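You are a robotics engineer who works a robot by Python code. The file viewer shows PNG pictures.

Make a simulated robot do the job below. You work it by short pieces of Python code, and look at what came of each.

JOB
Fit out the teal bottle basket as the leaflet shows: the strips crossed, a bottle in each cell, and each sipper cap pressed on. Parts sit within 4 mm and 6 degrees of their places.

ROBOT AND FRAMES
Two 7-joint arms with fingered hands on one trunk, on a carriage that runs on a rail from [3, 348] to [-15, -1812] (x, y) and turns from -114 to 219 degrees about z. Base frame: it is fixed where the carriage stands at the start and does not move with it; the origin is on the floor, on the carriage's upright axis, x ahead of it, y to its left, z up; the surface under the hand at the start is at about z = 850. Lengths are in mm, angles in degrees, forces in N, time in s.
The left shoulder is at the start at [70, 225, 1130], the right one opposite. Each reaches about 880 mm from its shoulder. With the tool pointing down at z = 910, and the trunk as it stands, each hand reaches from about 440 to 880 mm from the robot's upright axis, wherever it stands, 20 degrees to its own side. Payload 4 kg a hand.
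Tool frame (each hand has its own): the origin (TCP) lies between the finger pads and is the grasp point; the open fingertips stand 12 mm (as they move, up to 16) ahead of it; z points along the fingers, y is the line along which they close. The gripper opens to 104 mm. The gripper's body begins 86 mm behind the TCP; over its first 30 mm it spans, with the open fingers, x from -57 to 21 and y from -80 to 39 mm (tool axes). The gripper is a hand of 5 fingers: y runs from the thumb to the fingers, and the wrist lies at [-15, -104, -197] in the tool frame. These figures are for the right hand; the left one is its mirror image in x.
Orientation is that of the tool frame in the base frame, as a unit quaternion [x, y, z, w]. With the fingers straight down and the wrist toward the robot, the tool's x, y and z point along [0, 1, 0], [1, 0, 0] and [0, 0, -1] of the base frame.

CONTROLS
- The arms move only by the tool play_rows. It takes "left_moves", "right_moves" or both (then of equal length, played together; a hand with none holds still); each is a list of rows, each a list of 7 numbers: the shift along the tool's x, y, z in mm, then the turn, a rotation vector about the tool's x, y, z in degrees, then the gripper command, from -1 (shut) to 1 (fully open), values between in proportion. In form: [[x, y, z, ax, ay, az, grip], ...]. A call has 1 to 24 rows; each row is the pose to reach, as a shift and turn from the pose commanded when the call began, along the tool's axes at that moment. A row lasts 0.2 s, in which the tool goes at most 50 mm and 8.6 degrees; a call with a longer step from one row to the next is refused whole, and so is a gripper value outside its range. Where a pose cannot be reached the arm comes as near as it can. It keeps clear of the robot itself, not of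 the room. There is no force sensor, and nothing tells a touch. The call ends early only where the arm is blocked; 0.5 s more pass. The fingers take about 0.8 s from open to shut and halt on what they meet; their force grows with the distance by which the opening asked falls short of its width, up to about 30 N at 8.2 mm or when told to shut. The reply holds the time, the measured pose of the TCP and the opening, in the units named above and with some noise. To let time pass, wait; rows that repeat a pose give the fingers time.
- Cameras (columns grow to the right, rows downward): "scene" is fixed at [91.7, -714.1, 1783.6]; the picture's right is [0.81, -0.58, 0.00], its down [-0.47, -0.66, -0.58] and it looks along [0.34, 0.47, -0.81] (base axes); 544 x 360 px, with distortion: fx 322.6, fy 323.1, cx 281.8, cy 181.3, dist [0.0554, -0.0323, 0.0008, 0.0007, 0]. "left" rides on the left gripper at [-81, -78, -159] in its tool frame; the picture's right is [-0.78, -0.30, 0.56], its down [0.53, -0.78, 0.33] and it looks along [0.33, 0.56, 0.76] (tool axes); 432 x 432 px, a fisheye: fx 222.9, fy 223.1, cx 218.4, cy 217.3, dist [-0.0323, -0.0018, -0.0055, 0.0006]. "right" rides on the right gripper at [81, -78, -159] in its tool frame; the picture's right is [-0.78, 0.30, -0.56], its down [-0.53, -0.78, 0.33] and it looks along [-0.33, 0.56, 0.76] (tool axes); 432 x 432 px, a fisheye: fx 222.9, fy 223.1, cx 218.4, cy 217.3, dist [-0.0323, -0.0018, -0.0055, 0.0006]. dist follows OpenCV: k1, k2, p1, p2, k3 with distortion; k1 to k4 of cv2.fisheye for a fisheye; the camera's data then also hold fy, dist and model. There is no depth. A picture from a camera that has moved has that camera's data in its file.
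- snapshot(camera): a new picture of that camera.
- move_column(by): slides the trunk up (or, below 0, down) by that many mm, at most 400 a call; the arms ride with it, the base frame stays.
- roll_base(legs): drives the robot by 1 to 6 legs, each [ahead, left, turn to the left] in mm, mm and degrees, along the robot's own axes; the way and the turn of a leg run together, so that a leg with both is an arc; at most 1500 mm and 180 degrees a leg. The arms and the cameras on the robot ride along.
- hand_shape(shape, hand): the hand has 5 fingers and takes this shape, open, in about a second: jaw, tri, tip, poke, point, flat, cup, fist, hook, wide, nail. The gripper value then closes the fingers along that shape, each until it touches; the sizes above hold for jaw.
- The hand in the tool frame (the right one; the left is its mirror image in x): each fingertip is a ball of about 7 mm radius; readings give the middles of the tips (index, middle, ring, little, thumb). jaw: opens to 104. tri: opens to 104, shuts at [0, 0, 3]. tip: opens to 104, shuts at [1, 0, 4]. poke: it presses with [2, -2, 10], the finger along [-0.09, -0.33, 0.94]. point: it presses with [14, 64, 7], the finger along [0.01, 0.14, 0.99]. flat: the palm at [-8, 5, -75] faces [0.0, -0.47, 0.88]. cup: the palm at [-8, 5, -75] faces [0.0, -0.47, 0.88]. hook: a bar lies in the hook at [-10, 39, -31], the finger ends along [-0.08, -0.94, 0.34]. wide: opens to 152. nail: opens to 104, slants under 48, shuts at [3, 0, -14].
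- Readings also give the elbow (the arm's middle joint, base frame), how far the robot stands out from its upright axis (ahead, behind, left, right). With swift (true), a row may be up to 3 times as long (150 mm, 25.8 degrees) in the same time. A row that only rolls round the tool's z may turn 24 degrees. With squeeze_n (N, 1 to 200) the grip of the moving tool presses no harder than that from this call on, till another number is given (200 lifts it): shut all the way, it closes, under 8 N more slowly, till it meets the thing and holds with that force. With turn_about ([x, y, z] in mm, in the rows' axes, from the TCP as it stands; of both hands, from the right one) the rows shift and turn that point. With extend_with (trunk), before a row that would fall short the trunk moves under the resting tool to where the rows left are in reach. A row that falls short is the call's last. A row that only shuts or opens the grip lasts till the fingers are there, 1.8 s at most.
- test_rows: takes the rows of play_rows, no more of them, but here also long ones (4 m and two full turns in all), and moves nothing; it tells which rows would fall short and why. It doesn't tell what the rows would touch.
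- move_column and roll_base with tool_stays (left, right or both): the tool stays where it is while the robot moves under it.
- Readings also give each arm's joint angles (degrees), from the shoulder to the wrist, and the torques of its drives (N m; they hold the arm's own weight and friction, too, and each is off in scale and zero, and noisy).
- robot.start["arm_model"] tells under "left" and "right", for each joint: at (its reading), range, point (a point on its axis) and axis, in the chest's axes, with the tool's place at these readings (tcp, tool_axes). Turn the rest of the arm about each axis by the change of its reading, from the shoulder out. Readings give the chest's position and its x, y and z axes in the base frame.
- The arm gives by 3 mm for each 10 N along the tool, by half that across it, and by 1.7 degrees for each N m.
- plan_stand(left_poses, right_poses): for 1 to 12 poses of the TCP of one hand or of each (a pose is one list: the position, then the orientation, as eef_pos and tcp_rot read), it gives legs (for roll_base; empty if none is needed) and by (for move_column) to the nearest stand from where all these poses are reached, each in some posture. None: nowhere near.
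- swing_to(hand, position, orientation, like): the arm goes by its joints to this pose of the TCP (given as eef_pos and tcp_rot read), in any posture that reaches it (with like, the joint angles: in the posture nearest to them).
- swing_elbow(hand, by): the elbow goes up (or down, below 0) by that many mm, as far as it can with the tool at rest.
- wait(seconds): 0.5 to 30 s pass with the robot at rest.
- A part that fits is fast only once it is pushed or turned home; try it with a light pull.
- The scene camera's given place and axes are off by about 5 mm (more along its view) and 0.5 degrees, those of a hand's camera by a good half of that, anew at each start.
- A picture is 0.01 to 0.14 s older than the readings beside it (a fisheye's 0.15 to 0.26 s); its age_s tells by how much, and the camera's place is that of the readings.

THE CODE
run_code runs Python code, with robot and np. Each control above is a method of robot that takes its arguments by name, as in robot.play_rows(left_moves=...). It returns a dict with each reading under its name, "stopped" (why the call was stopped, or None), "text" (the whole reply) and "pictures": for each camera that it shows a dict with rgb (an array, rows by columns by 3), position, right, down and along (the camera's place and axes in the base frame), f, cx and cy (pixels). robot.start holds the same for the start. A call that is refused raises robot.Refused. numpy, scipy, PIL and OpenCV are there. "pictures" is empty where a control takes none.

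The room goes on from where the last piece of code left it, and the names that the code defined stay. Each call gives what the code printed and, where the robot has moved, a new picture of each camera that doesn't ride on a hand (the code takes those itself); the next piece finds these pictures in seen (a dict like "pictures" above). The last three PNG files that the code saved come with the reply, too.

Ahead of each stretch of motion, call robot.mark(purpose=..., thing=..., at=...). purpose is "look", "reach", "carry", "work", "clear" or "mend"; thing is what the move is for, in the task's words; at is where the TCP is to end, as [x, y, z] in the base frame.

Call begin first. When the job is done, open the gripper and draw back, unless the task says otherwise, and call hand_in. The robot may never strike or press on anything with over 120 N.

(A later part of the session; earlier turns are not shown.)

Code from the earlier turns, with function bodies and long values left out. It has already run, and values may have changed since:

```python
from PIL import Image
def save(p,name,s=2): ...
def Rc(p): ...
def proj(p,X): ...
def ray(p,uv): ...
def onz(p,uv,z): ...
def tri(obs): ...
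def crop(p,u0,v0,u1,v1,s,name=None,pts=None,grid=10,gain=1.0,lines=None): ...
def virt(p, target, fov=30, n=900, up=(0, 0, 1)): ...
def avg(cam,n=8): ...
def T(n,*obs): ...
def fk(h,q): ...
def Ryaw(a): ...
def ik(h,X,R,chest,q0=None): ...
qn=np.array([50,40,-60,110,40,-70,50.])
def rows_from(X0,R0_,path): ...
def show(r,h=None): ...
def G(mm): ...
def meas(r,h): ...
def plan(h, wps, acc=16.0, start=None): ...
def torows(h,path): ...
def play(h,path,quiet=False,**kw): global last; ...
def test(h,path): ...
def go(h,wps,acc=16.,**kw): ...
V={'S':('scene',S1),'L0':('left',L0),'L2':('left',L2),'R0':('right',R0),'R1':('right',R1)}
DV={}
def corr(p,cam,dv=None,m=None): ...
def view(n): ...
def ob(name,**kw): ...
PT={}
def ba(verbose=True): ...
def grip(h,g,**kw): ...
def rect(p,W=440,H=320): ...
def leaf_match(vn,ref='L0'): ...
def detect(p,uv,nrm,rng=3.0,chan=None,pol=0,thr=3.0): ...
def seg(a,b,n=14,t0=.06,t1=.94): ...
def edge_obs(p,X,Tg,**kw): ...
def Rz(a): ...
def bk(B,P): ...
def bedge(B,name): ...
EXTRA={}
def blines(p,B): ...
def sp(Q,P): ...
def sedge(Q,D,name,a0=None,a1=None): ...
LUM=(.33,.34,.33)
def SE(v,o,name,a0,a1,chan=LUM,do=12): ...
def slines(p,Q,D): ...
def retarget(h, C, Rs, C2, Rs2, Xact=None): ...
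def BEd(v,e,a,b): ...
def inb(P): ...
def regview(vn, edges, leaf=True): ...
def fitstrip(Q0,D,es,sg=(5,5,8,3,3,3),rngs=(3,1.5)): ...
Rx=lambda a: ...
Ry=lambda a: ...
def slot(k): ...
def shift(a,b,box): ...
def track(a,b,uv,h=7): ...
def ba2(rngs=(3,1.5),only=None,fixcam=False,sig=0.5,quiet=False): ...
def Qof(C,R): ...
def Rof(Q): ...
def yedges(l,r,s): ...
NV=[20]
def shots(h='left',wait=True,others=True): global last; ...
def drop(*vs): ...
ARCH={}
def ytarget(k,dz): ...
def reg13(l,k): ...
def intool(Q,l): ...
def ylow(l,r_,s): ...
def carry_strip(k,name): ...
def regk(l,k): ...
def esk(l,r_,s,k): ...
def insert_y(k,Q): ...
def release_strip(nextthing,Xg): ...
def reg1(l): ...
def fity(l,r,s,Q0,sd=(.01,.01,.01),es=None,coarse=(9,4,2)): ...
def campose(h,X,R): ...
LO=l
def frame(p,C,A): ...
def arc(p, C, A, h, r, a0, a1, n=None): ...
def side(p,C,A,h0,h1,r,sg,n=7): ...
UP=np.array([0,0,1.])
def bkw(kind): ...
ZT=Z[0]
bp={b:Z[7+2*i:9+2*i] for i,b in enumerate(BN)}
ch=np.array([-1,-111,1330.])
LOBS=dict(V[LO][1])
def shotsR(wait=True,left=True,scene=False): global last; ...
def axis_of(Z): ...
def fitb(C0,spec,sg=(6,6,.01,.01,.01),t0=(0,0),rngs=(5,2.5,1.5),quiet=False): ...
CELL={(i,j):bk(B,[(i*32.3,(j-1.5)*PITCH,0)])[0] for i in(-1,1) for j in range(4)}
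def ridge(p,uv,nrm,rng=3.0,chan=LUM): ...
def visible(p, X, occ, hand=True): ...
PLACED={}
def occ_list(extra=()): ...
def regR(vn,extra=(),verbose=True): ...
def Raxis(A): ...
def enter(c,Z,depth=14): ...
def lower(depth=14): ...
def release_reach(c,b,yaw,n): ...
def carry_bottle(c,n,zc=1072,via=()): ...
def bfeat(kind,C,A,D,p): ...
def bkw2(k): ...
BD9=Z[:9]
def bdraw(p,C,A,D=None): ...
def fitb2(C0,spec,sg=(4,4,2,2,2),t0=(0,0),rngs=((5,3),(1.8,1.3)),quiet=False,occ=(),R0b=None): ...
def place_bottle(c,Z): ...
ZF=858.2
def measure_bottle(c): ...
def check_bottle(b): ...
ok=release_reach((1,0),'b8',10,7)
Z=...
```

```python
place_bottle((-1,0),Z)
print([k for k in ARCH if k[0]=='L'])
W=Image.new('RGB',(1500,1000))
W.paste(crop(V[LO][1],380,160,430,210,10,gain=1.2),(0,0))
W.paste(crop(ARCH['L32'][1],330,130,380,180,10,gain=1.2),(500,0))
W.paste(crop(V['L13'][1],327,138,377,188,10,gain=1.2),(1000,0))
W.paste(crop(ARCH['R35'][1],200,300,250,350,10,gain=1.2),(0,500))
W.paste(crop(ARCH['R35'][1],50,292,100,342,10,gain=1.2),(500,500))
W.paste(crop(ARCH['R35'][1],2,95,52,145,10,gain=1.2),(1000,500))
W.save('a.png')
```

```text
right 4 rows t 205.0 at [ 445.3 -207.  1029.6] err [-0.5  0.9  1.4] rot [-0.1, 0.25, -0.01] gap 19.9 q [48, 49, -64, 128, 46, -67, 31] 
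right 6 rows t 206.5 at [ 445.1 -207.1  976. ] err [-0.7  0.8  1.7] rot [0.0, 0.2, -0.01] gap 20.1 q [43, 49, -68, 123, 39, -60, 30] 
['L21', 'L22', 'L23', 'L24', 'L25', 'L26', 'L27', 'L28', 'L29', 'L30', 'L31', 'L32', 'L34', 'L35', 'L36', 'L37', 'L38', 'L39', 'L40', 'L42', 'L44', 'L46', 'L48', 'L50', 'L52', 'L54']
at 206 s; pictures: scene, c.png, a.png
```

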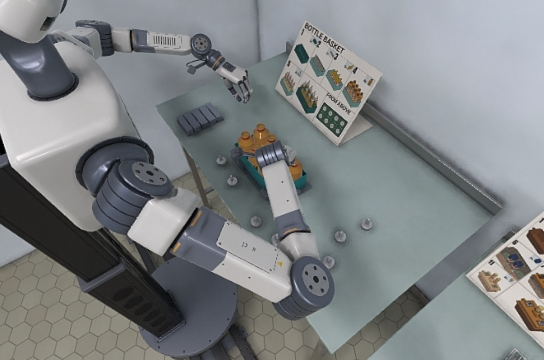

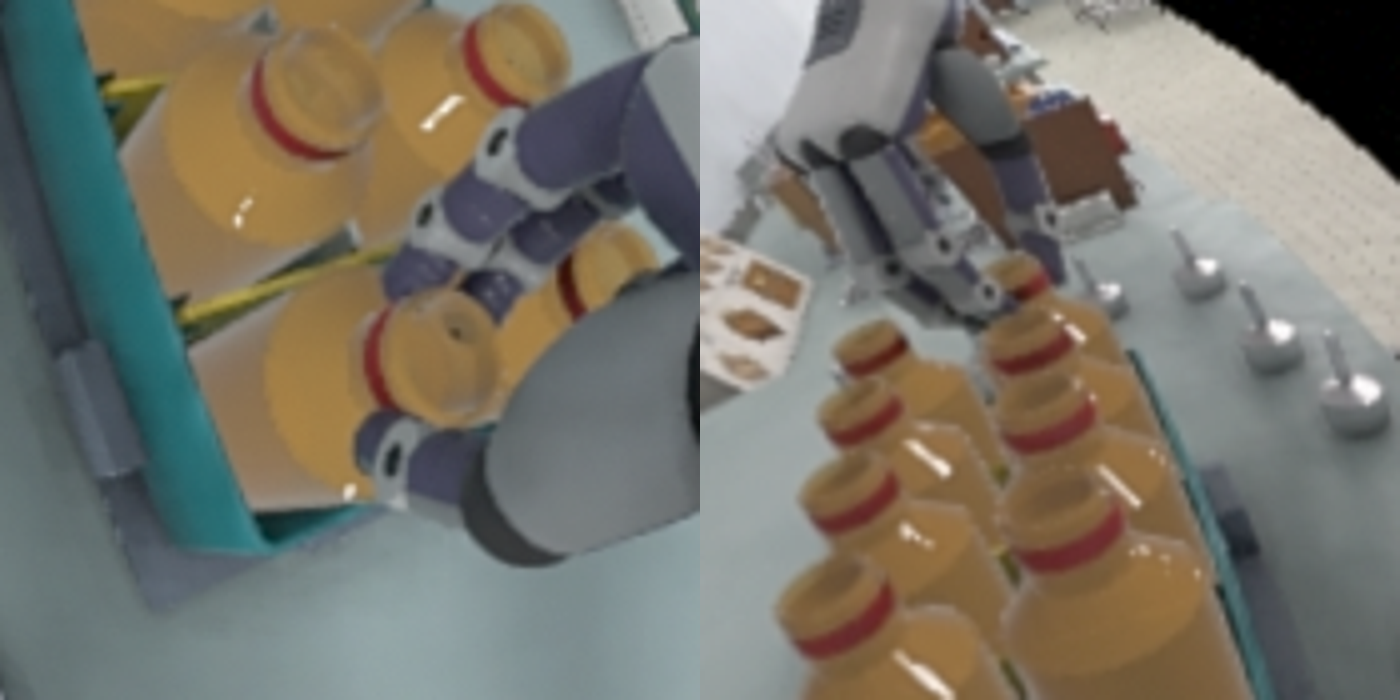

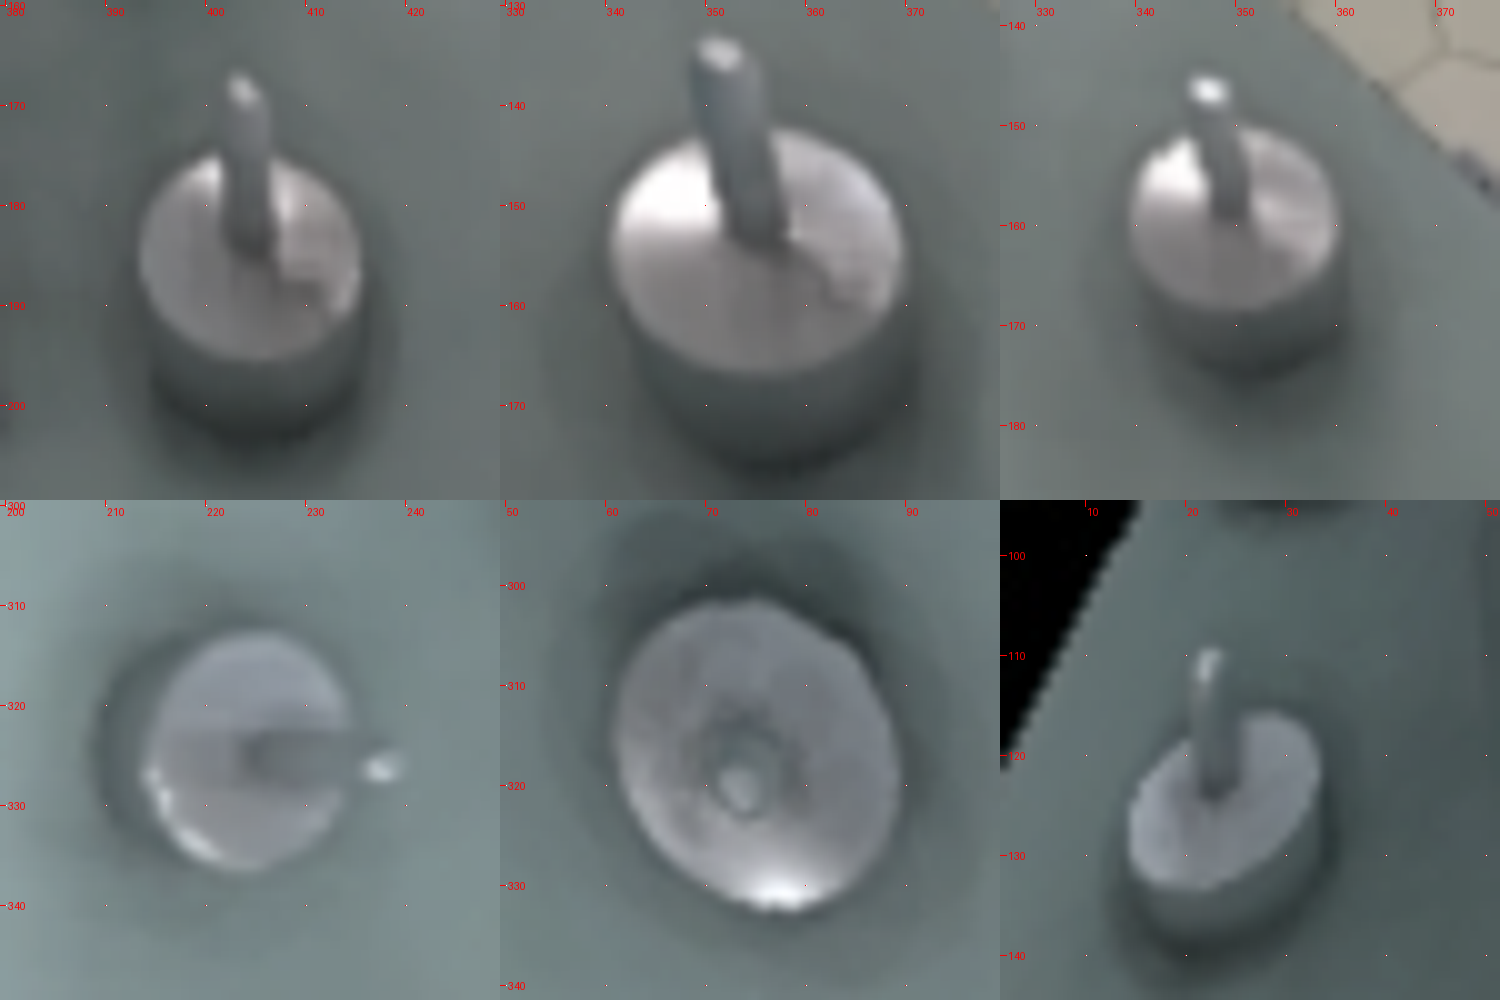

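```python
import inspect
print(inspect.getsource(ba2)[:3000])
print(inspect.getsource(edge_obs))
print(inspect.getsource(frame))
ps=avg('scene',8);pl=avg('left',6);pr=avg('right',6)
crop(ps,0,0,544,360,3,'a.png',grid=20)
crop(pl,0,0,432,432,3,'b.png',grid=20,gain=1.2)
crop(pr,0,0,432,432,3,'c.png',grid=20,gain=1.2)
```

```text
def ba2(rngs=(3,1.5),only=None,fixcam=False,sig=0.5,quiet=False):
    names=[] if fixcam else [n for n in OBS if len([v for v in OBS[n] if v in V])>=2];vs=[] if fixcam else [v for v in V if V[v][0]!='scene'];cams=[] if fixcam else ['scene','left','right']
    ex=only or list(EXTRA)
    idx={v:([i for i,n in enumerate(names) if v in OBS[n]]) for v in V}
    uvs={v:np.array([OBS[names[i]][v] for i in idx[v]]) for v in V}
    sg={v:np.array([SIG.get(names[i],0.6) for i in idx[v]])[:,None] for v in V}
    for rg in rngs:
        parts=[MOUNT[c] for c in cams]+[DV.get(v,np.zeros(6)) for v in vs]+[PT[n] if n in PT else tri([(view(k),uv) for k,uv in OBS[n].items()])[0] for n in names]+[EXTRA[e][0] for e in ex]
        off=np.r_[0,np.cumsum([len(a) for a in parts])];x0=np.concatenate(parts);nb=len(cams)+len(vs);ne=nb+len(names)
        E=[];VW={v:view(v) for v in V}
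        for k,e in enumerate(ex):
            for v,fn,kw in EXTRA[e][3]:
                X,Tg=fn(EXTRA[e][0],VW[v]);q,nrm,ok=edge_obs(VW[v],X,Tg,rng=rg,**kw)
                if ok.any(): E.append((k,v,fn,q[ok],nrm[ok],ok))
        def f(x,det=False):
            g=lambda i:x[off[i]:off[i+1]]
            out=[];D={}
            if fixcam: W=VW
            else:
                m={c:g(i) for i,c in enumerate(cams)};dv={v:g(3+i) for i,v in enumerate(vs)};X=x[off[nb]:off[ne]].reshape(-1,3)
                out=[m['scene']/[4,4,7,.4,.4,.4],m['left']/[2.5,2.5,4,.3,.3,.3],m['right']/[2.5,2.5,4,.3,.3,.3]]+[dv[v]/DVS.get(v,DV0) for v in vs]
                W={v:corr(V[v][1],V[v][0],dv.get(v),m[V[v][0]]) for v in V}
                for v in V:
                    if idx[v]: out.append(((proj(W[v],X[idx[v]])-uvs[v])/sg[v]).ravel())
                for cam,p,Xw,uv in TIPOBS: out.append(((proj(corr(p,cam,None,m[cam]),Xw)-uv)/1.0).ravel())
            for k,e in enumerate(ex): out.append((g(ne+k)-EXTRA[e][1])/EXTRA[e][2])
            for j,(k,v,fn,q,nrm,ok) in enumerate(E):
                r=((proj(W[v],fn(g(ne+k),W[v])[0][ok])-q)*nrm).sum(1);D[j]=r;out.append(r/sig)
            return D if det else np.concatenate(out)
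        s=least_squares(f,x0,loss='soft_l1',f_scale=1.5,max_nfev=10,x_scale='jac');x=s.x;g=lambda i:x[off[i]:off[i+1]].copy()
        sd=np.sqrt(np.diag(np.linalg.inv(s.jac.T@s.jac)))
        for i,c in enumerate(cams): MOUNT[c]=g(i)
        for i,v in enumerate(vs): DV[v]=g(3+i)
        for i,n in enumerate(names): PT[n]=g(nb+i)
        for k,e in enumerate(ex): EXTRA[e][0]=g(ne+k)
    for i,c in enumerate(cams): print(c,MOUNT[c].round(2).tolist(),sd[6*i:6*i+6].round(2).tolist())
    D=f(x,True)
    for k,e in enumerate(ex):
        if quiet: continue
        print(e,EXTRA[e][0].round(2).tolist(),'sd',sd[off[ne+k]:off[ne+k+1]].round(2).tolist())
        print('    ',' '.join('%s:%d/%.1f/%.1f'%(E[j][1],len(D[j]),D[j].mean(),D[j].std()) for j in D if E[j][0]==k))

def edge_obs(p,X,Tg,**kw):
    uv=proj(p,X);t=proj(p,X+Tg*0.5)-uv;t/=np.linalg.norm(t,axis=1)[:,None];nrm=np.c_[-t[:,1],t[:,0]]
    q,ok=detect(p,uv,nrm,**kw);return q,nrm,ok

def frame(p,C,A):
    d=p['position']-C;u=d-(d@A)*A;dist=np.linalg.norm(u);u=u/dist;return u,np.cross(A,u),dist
at 206 s; pictures: a.png, b.png, c.png
```

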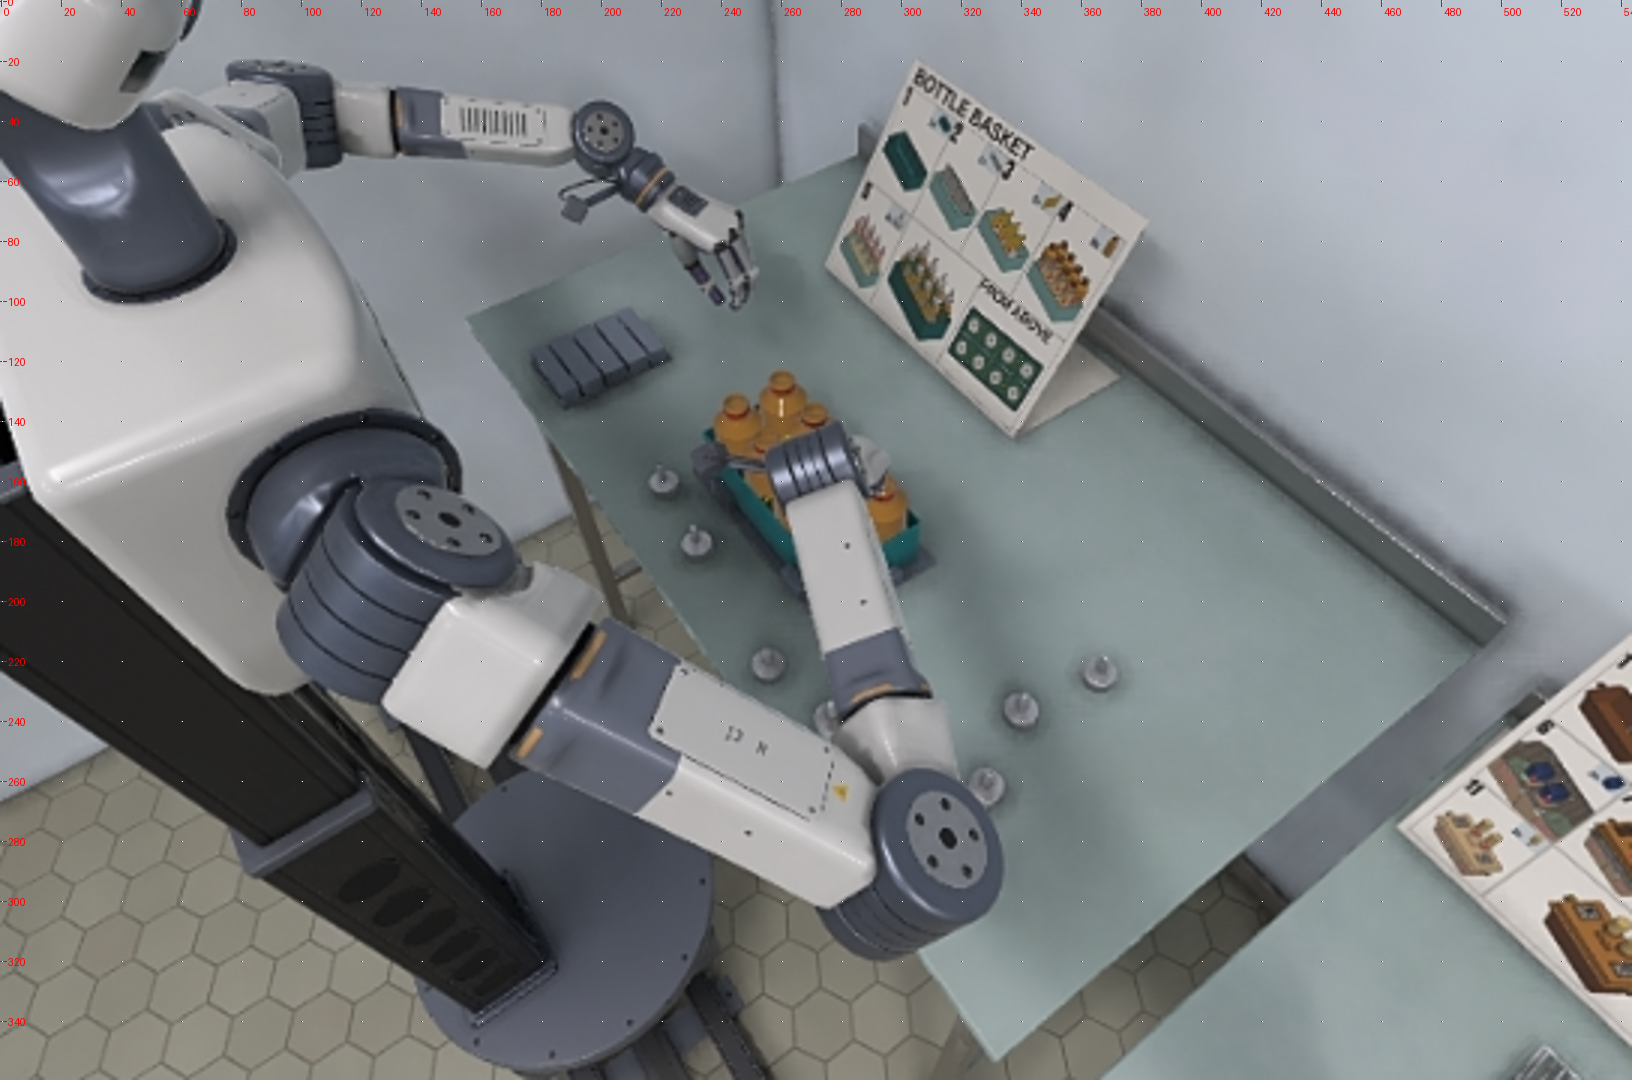

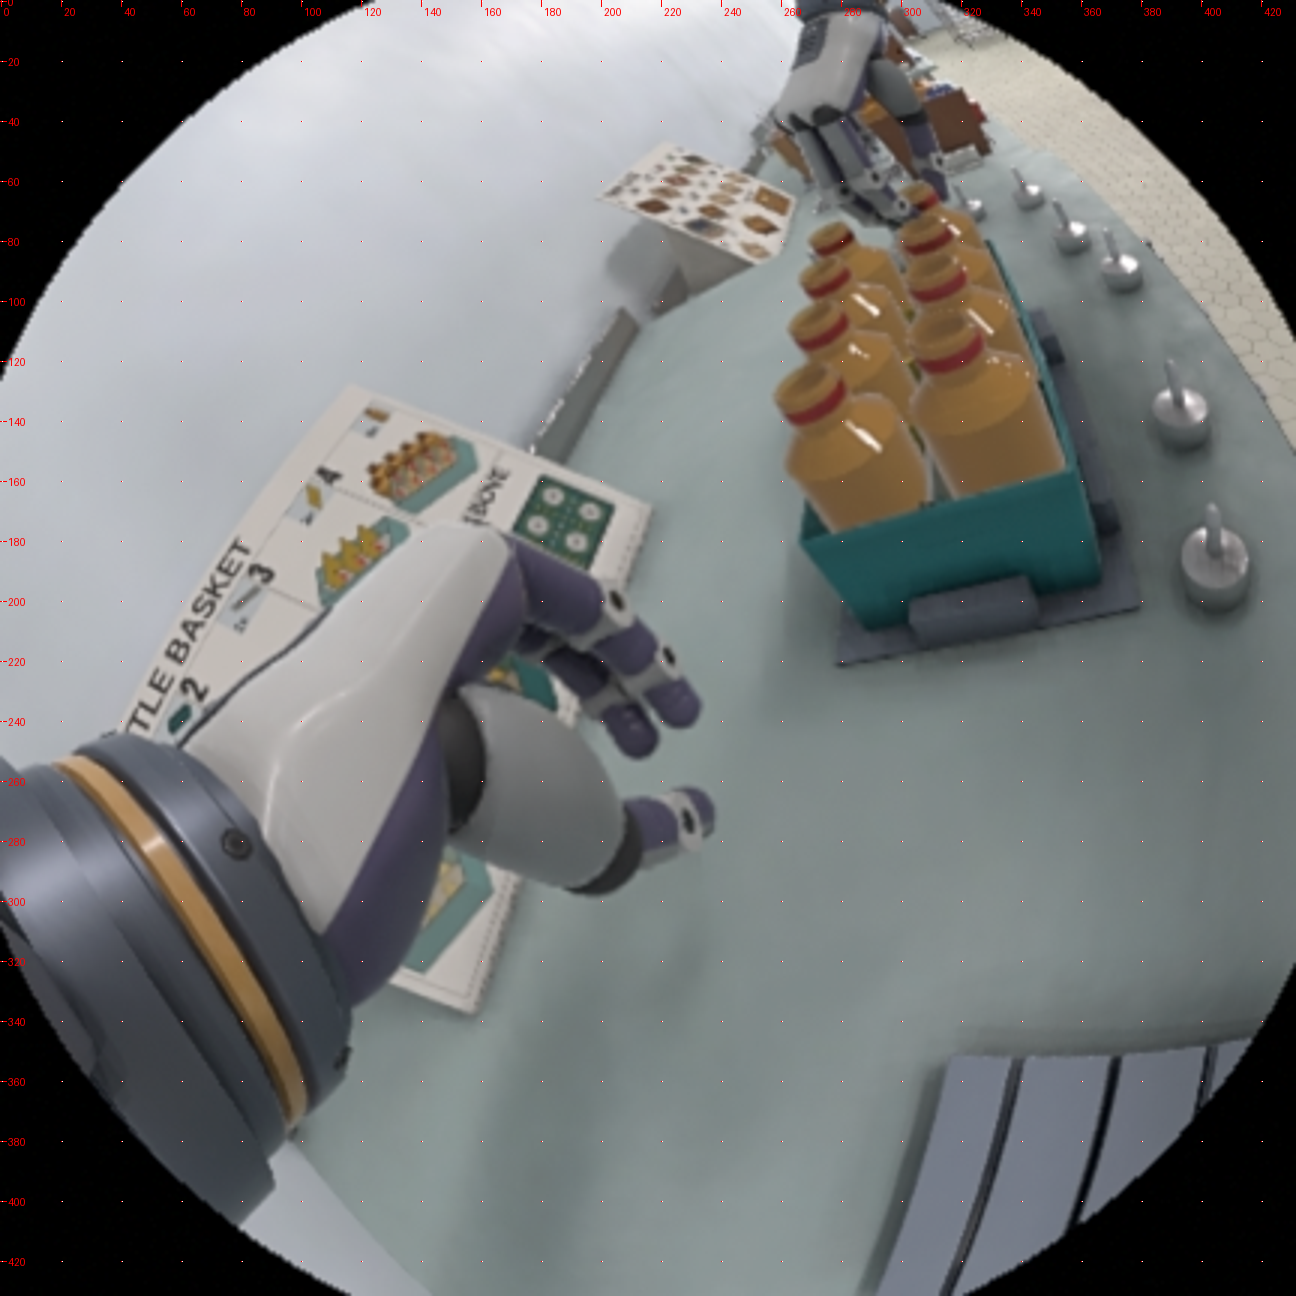

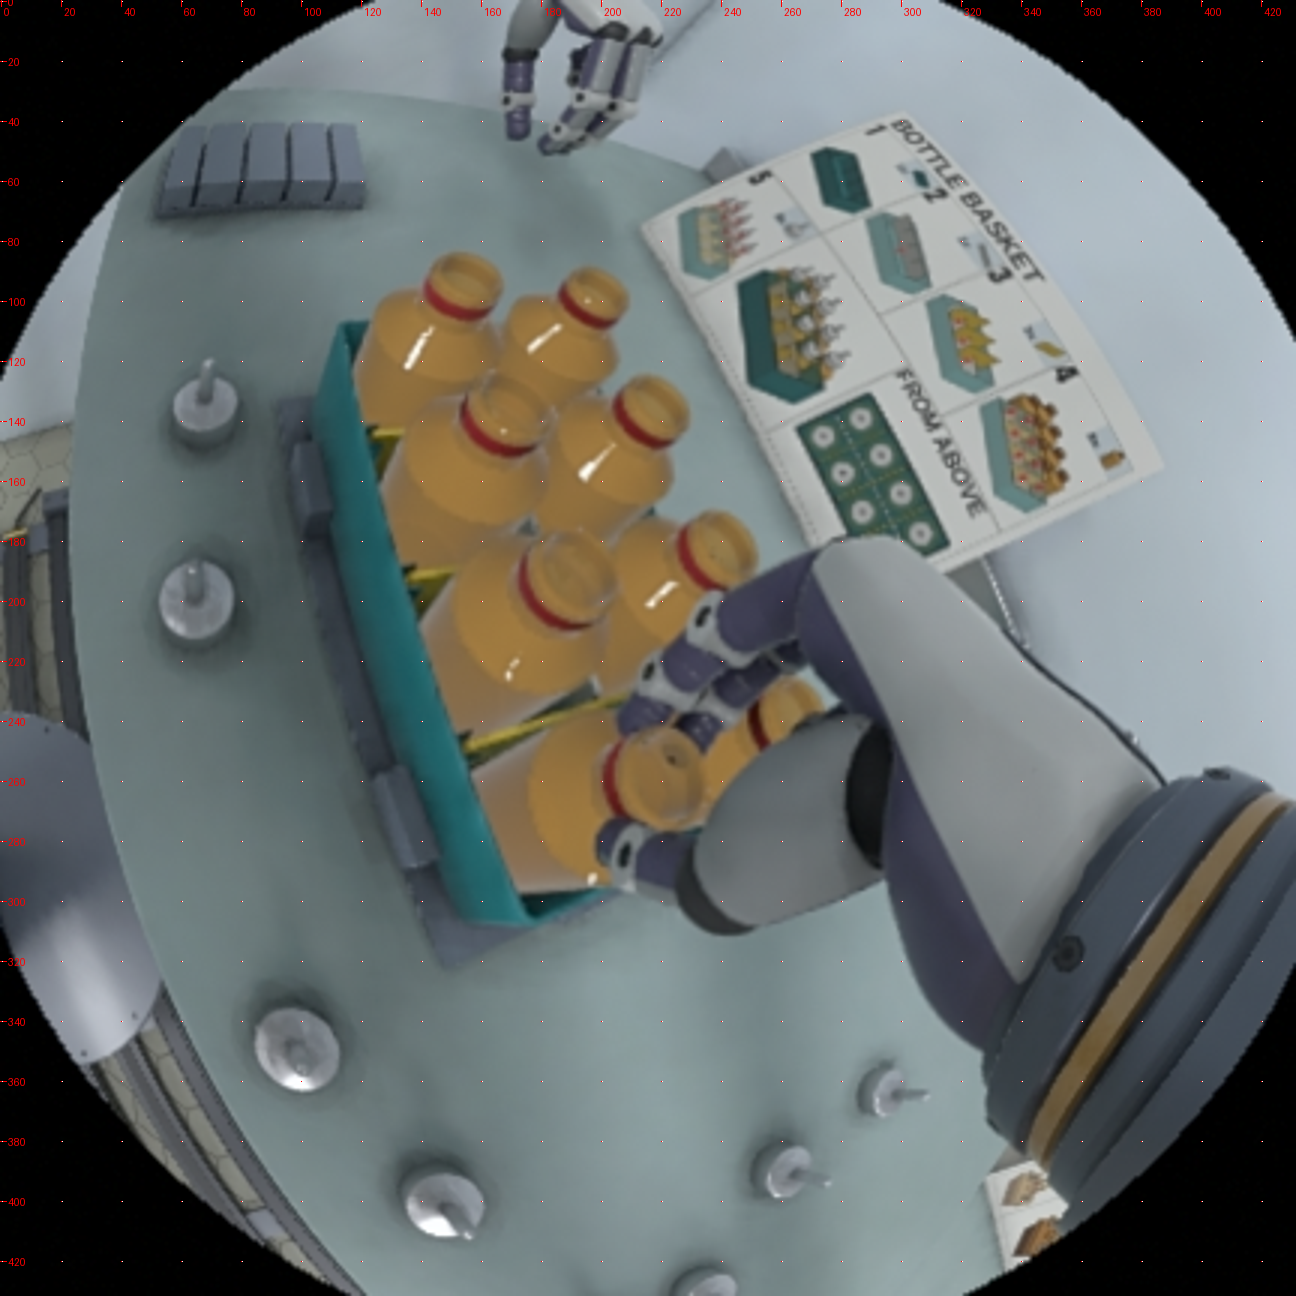

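```python
pr=avg('right',10);pl=avg('left',10);ps=avg('scene',10)
for q in ['position','right','down','along']: pl[q]=LOBS[q]
V['R60']=('right',pr);V['L60']=('left',pl);DV['L60']=DV[LO].copy();V['S60']=('scene',ps);NV[0]=60
W=Image.new('RGB',(1600,1000))
for i,(p,u,v) in enumerate([(pr,68,135),(pr,65,200),(pr,98,349),(pr,148,401),(pr,262,390),(pr,296,363),(pl,404,186),(pl,393,135)]):
    W.paste(crop(p,u-20,v-25,u+20,v+25,10,gain=1.2,grid=10),(400*(i%4),500*(i//4)))
W.save('a.png')
print({k:PT[k] for k in PT if k.startswith('c')})
```

```text
{'c1': array([ 602.3, -474.5,  865.1]), 'c2': array([ 505.4, -457.9,  863.6]), 'c4': array([ 350. , -485.3,  864.4]), 'c6': array([ 320.4, -260.6,  864. ]), 'c8': array([356.2,  25. , 867. ]), 'c7': array([342.1, -77.9, 866. ])}
at 206 s; pictures: a.png
```

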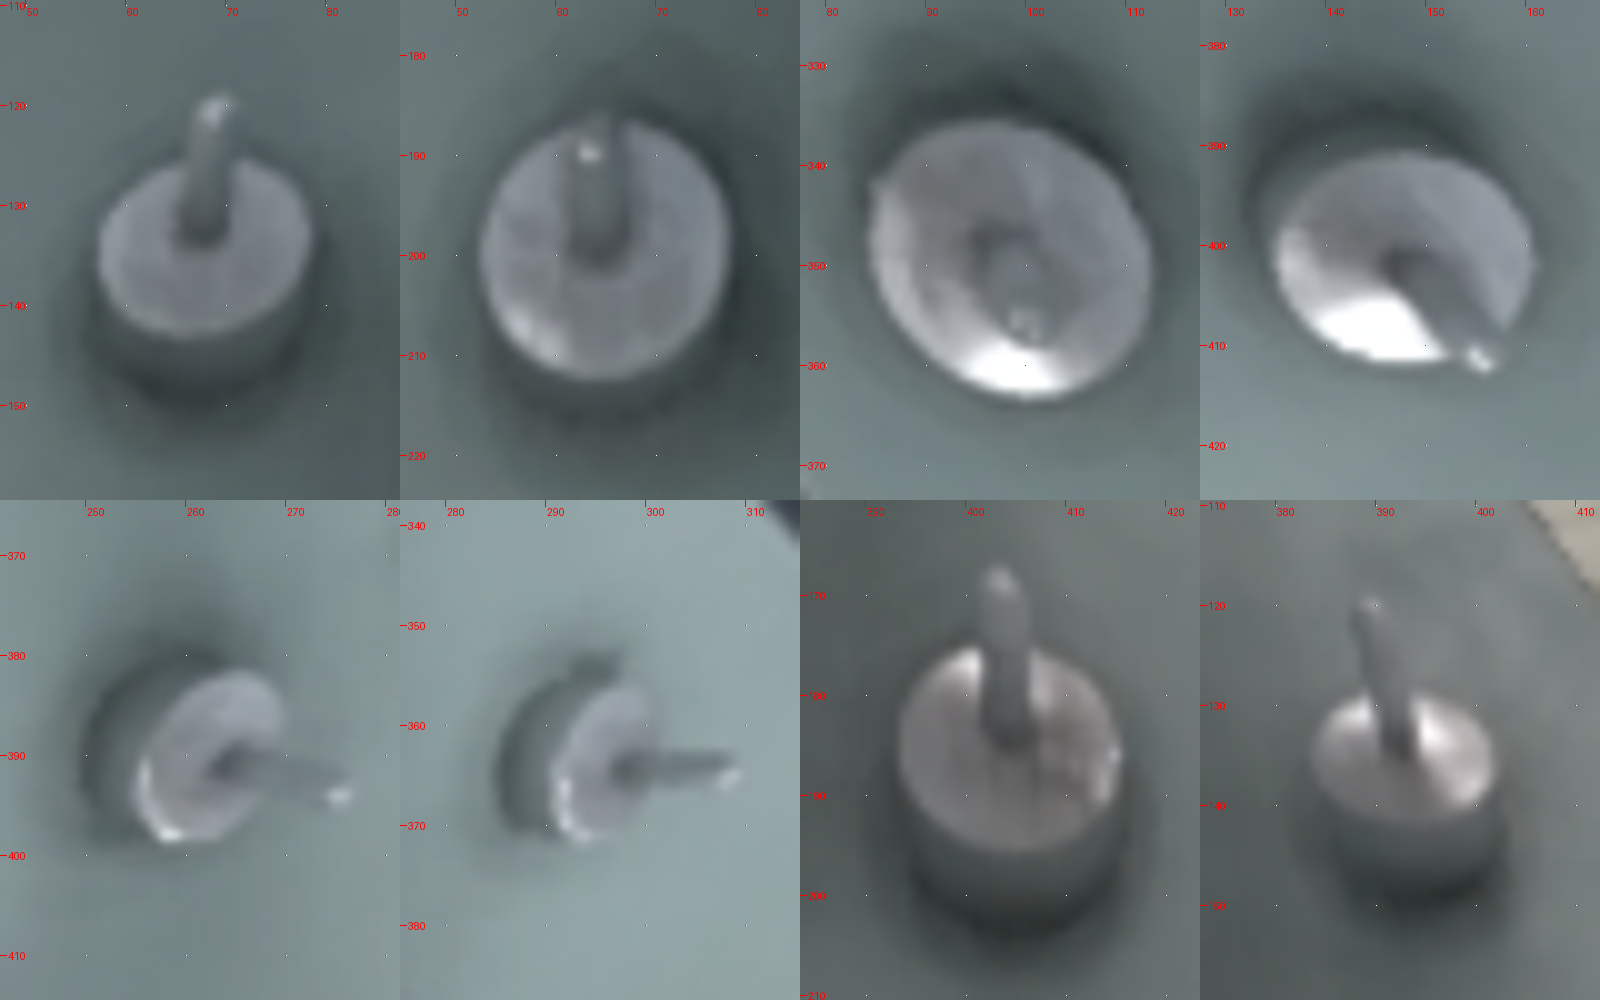

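```python
for n in ['R35','L32','L24']: V[n]=ARCH[n]
print(DV.get('R35'),DV.get('L32'),DV.get('L24'))
regR('R60',[np.r_[CELL[(-1,0)][:2],ZF]])
w=view('R60')
cp={'c8':(68,134),'c7':(65,199.5),'c6':(98.3,349.3),'c5':(147.8,401.2),'c2':(262.5,390),'c1':(296,363.5)}
CP={k:onz(w,uv,868)[:2] if False else np.array(onz(w,uv,868)).ravel()[:2] for k,uv in cp.items()}
print(CP)
CP['c4']=np.array([350.,-486]);CP['c3']=np.array(onz(view('S60'),(328.5,261.5),868)).ravel()[:2]
print(CP['c3'])
vs=['R60','L60','S60','S0','S','R0','R1','L13','R34','R35','L32']
W=Image.new('RGB',(1650,1200))
for j,k in enumerate(sorted(CP)):
    for i,v in enumerate(vs):
        w=view(v);X=np.r_[CP[k],868];u,vv=proj(w,X)[0].round().astype(int)
        if 15<u<w['rgb'].shape[1]-15 and 10<vv<w['rgb'].shape[0]-5:
            W.paste(crop(w,u-15,vv-15,u+15,vv+15,5,grid=0,lines=[proj(w,arc(w,X,UP,0,18,0,360,30)[0])]),(150*i,150*j))
W.save('a.png')
```

```text
None None [ 0.4  0.1 -2.  -0.1  0.   0. ]
R60 shift [ 0.6 -0.4  0.3] rot [-0.0, 0.03, -0.0] [(3, 0.2), (2, -0.0), (1, -0.1), (12, -0.1)]
{'c8': array([357.2,  23.1]), 'c7': array([342.1, -79.4]), 'c6': array([ 321.7, -258.6]), 'c5': array([ 340.6, -347.5]), 'c2': array([ 503.3, -455. ]), 'c1': array([ 599.3, -471.3])}
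[ 420.3 -500.7]
at 206 s; pictures: a.png
```

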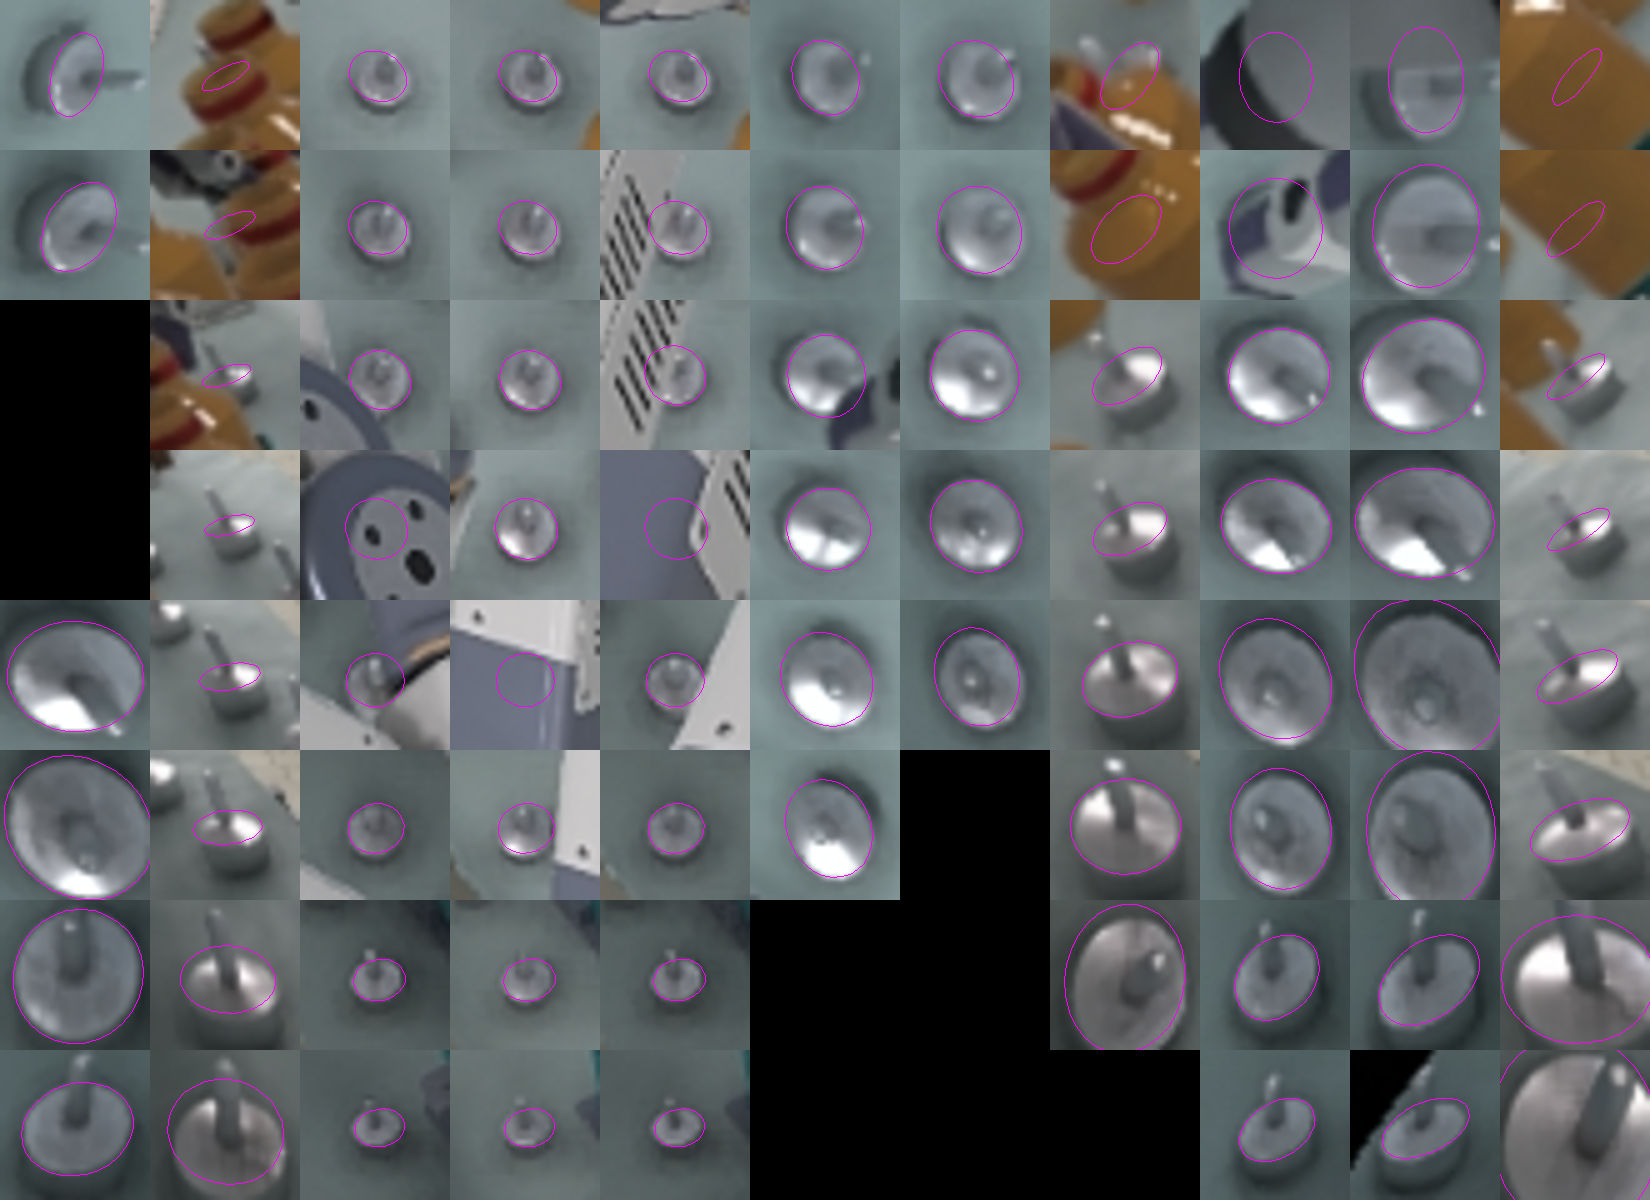

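```python
VIS={'c1':['R60','S60','S0','R0','R1'],'c2':['R60','S60','S0','R0','R1','R35'],'c3':['S0','R1','L13','R34','R35'],'c4':['L60','S0','R0','R1','L13','R34','R35'],
'c5':['R60','L60','S','R0','R1','L13','R34'],'c6':['R60','L60','S60','S','R0','L13','R34'],'c7':['R60','L60','S60','S0','L13','R34'],'c8':['R60','L60','S60','S0','R34']}
ks=sorted(CP)
Z0=np.r_[17,867,np.concatenate([CP[k] for k in ks])]
obs=[]
for j,k in enumerate(ks):
    for v in VIS[k]:
        obs.append((v,(lambda j:lambda Z,p:arc(p,np.r_[Z[2+2*j:4+2*j],Z[1]],UP,0,Z[0],-140,140,16))(j),dict(chan=LUM,thr=3)))
EXTRA['tmp']=[Z0.copy(),Z0.copy(),np.r_[3,5,[6]*16],obs]
ba2((2.5,1.5,1.2),only=['tmp'],fixcam=True)
Z=EXTRA['tmp'][0]
for j,k in enumerate(ks): CP[k]=Z[2+2*j:4+2*j].copy()
print(Z[:2],CP)
W=Image.new('RGB',(1600,1200))
L=[('L60','c8'),('L60','c7'),('L32','c7'),('L32','c8'),('L13','c6'),('L13','c7'),('R60','c8'),('R60','c2'),('R60','c1'),('L32','c6'),('R60','c5'),('R60','c6')]
for i,(v,k) in enumerate(L):
    w=view(v);X=np.r_[CP[k],Z[1]];u,vv=proj(w,X)[0].round().astype(int)
    ln=[proj(w,arc(w,X,UP,0,Z[0],0,360,30)[0]),proj(w,arc(w,np.r_[CP[k],ZT],UP,0,Z[0],-90,90,30)[0])]
    W.paste(crop(w,u-25,vv-25,u+25,vv+25,8,grid=0,gain=1.5,lines=ln,pts=proj(w,np.array([X,X+[0,0,10],X+[0,0,20],X+[0,0,30]]))),(400*(i%4),400*(i//4)))
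W.save('a.png')
```

```text
tmp [17.08, 864.96, 601.73, -475.25, 504.56, -458.88, 421.13, -500.53, 350.6, -486.26, 340.27, -349.91, 321.26, -259.59, 341.82, -76.97, 357.08, 26.46] sd [0.04, 0.13, 0.26, 0.23, 0.18, 0.18, 0.16, 0.2, 0.15, 0.18, 0.14, 0.16, 0.14, 0.15, 0.15, 0.17, 0.17, 0.22]
     R60:14/0.0/0.2 S60:15/0.2/0.3 S0:16/0.1/0.2 R0:16/-0.1/0.2 R1:16/-0.1/0.2 R60:16/-0.1/0.2 S60:16/-0.0/0.2 S0:15/0.1/0.3 R0:16/-0.0/0.2 R1:16/-0.0/0.3 R35:16/-0.2/0.4 S0:15/0.1/0.3 R1:16/0.0/0.2 L13:15/-0.1/0.4 R34:16/-0.0/0.2 R35:16/-0.0/0.3 L60:14/0.1/0.3 S0:15/0.3/0.2 R0:16/0.1/0.2 R1:16/0.0/0.3 L13:13/0.1/0.5 R34:16/-0.0/0.2 R35:16/0.1/0.4 R60:16/0.0/0.3 L60:15/0.3/0.4 S:14/0.0/0.5 R0:16/0.3/0.3 R1:16/-0.0/0.1 L13:16/0.0/0.2 R34:16/0.0/0.3 R60:16/-0.0/0.4 L60:15/0.4/0.3 S60:16/0.0/0.2 S:16/0.0/0.2 R0:14/0.1/0.2 L13:16/0.0/0.1 R34:16/-0.1/0.2 R60:16/-0.2/0.4 L60:15/0.1/0.2 S60:16/0.0/0.2 S0:16/0.0/0.2 L13:16/-0.1/0.4 R34:16/-0.1/0.2 R60:16/-0.2/0.3 L60:16/-0.1/0.1 S60:16/0.1/0.2 S0:16/0.1/0.2 R34:16/-0.1/0.2
[ 17.1 865. ] {'c8': array([357.1,  26.5]), 'c7': array([341.8, -77. ]), 'c6': array([ 321.3, -259.6]), 'c5': array([ 340.3, -349.9]), 'c2': array([ 504.6, -458.9]), 'c1': array([ 601.7, -475.2]), 'c4': array([ 350.6, -486.3]), 'c3': array([ 421.1, -500.5])}
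at 206 s; pictures: a.png
```

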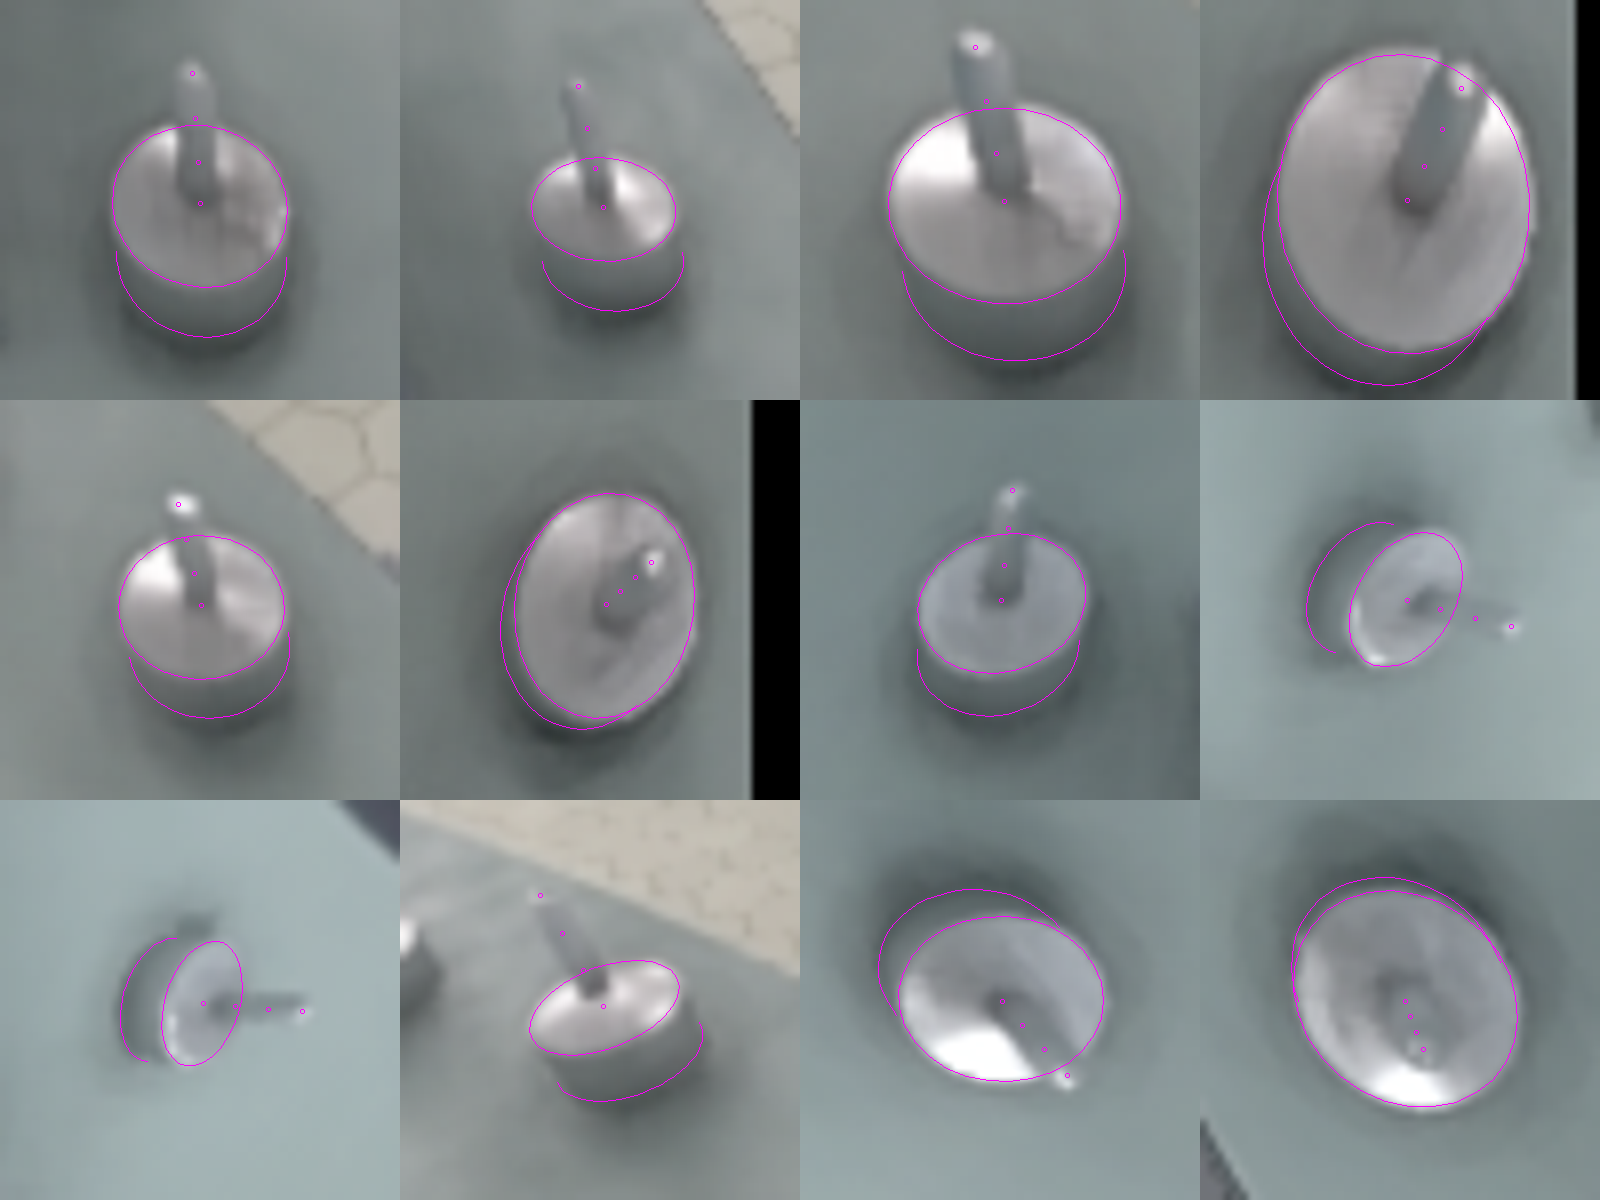

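```python
PLACED[(-1,0)]=np.r_[CELL[(-1,0)][:2],ZF]
def occ_b(skip=None):
    o=[]
    for c,C in PLACED.items():
        if c==skip: continue
        o+=[(C,C[2],C[2]+97,29.5),(C,C[2]+97,C[2]+105,23),(C,C[2]+105,C[2]+126,16.5)]
    return o
def nfeat(k,C,A,p):
    D=BD9
    if k=='r0': return arc(p,C,A,D[3],D[2],-70,70,11)
    if k=='r1': return arc(p,C,A,D[4],D[2],-60,60,9)
    if k=='top': return arc(p,C,A,D[5],D[8],100,260,9)
    if k=='sh': return arc(p,C,A,D[1],D[6],-60,60,9)
def fitneck(c,views,C0=None,sg=(3,3,.01),kinds=('r0','r1'),quiet=False,rngs=(2.5,1.3,1.0),occ=None):
    C0=PLACED[c] if C0 is None else C0;es=[]
    for v in views:
        w=view(v)
        for k in kinds:
            X,_=nfeat(k,C0,UP,w);m=visible(w,X,occ_b(c) if occ is None else occ,hand=V[v][0]=='right')
            if m.sum()>=2: es.append((v,(lambda Z,p,k=k,m=m:tuple(a[m] for a in nfeat(k,Z[:3],UP,p))),bkw2(k)))
    EXTRA['tmp']=[C0.copy(),C0.copy(),np.array(sg,float),es];ba2(rngs=rngs,only=['tmp'],fixcam=True,quiet=quiet);return EXTRA.pop('tmp')[0]
NK={}
W=Image.new('RGB',(1600,1000))
for i,c in enumerate(sorted(PLACED)):
    print(c);NK[c]=fitneck(c,['R60','L60']);print('   off',NK[c][:2]-CELL[c][:2])
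    for j,v in enumerate(['R60','L60']):
        w=view(v);u,vv=proj(w,NK[c]+[0,0,116])[0].round().astype(int)
        W.paste(crop(w,u-25,vv-25,u+25,vv+25,4,grid=0,gain=1.2,lines=[proj(w,nfeat(k,NK[c],UP,w)[0]) for k in('r0','r1','top')]).resize((200,200)),(200*i,250*j))
W=W.crop((0,0,1600,500));W.save('a.png')
```

```text
(-1, 0)
tmp [448.81, -203.62, 858.2] sd [2.85, 2.78, 0.01]
     L60:3/-0.2/0.1
   off [3.8 3.7]
(-1, 1)
tmp [444.78, -143.08, 858.2] sd [0.16, 0.17, 0.01]
     R60:11/-0.1/0.3 R60:9/-0.1/0.1 L60:8/0.3/0.4 L60:8/0.2/0.3
   off [-0.7 -0.1]
(-1, 2)
tmp [445.31, -80.95, 858.2] sd [0.2, 0.18, 0.01]
     R60:11/-0.1/0.3 R60:9/-0.1/0.1 L60:10/0.1/0.4 L60:9/0.1/0.3
   off [-0.6 -2.4]
(-1, 3)
tmp [447.22, -16.44, 858.2] sd [0.22, 0.2, 0.01]
     R60:11/-0.1/0.2 R60:9/-0.1/0.2 L60:11/-0.0/0.3 L60:9/0.1/0.3
   off [ 0.8 -2.3]
(1, 0)
tmp [511.45, -209.87, 858.2] sd [0.92, 1.19, 0.01]
     L60:5/0.0/0.1 L60:8/0.0/0.1
   off [ 1.9 -2. ]
(1, 1)
tmp [511.51, -142.55, 858.2] sd [0.33, 0.48, 0.01]
     R60:4/-0.2/0.2 R60:4/-0.2/0.2 L60:11/0.3/0.3 L60:9/0.4/0.2
   off [1.5 0.9]
(1, 2)
tmp [511.56, -79.48, 858.2] sd [0.25, 0.24, 0.01]
     R60:11/-0.2/0.3 R60:9/-0.0/0.2 L60:11/0.2/0.4 L60:9/0.3/0.3
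   off [ 1.  -0.4]
(1, 3)
tmp [512.96, -17.34, 856.71] sd [0.27, 0.34, 0.01]
     R60:5/0.2/0.6 R60:5/0.3/0.4 L60:11/0.0/0.2 L60:8/0.2/0.2
   off [ 2.  -2.7]
at 206 s; pictures: a.png
```

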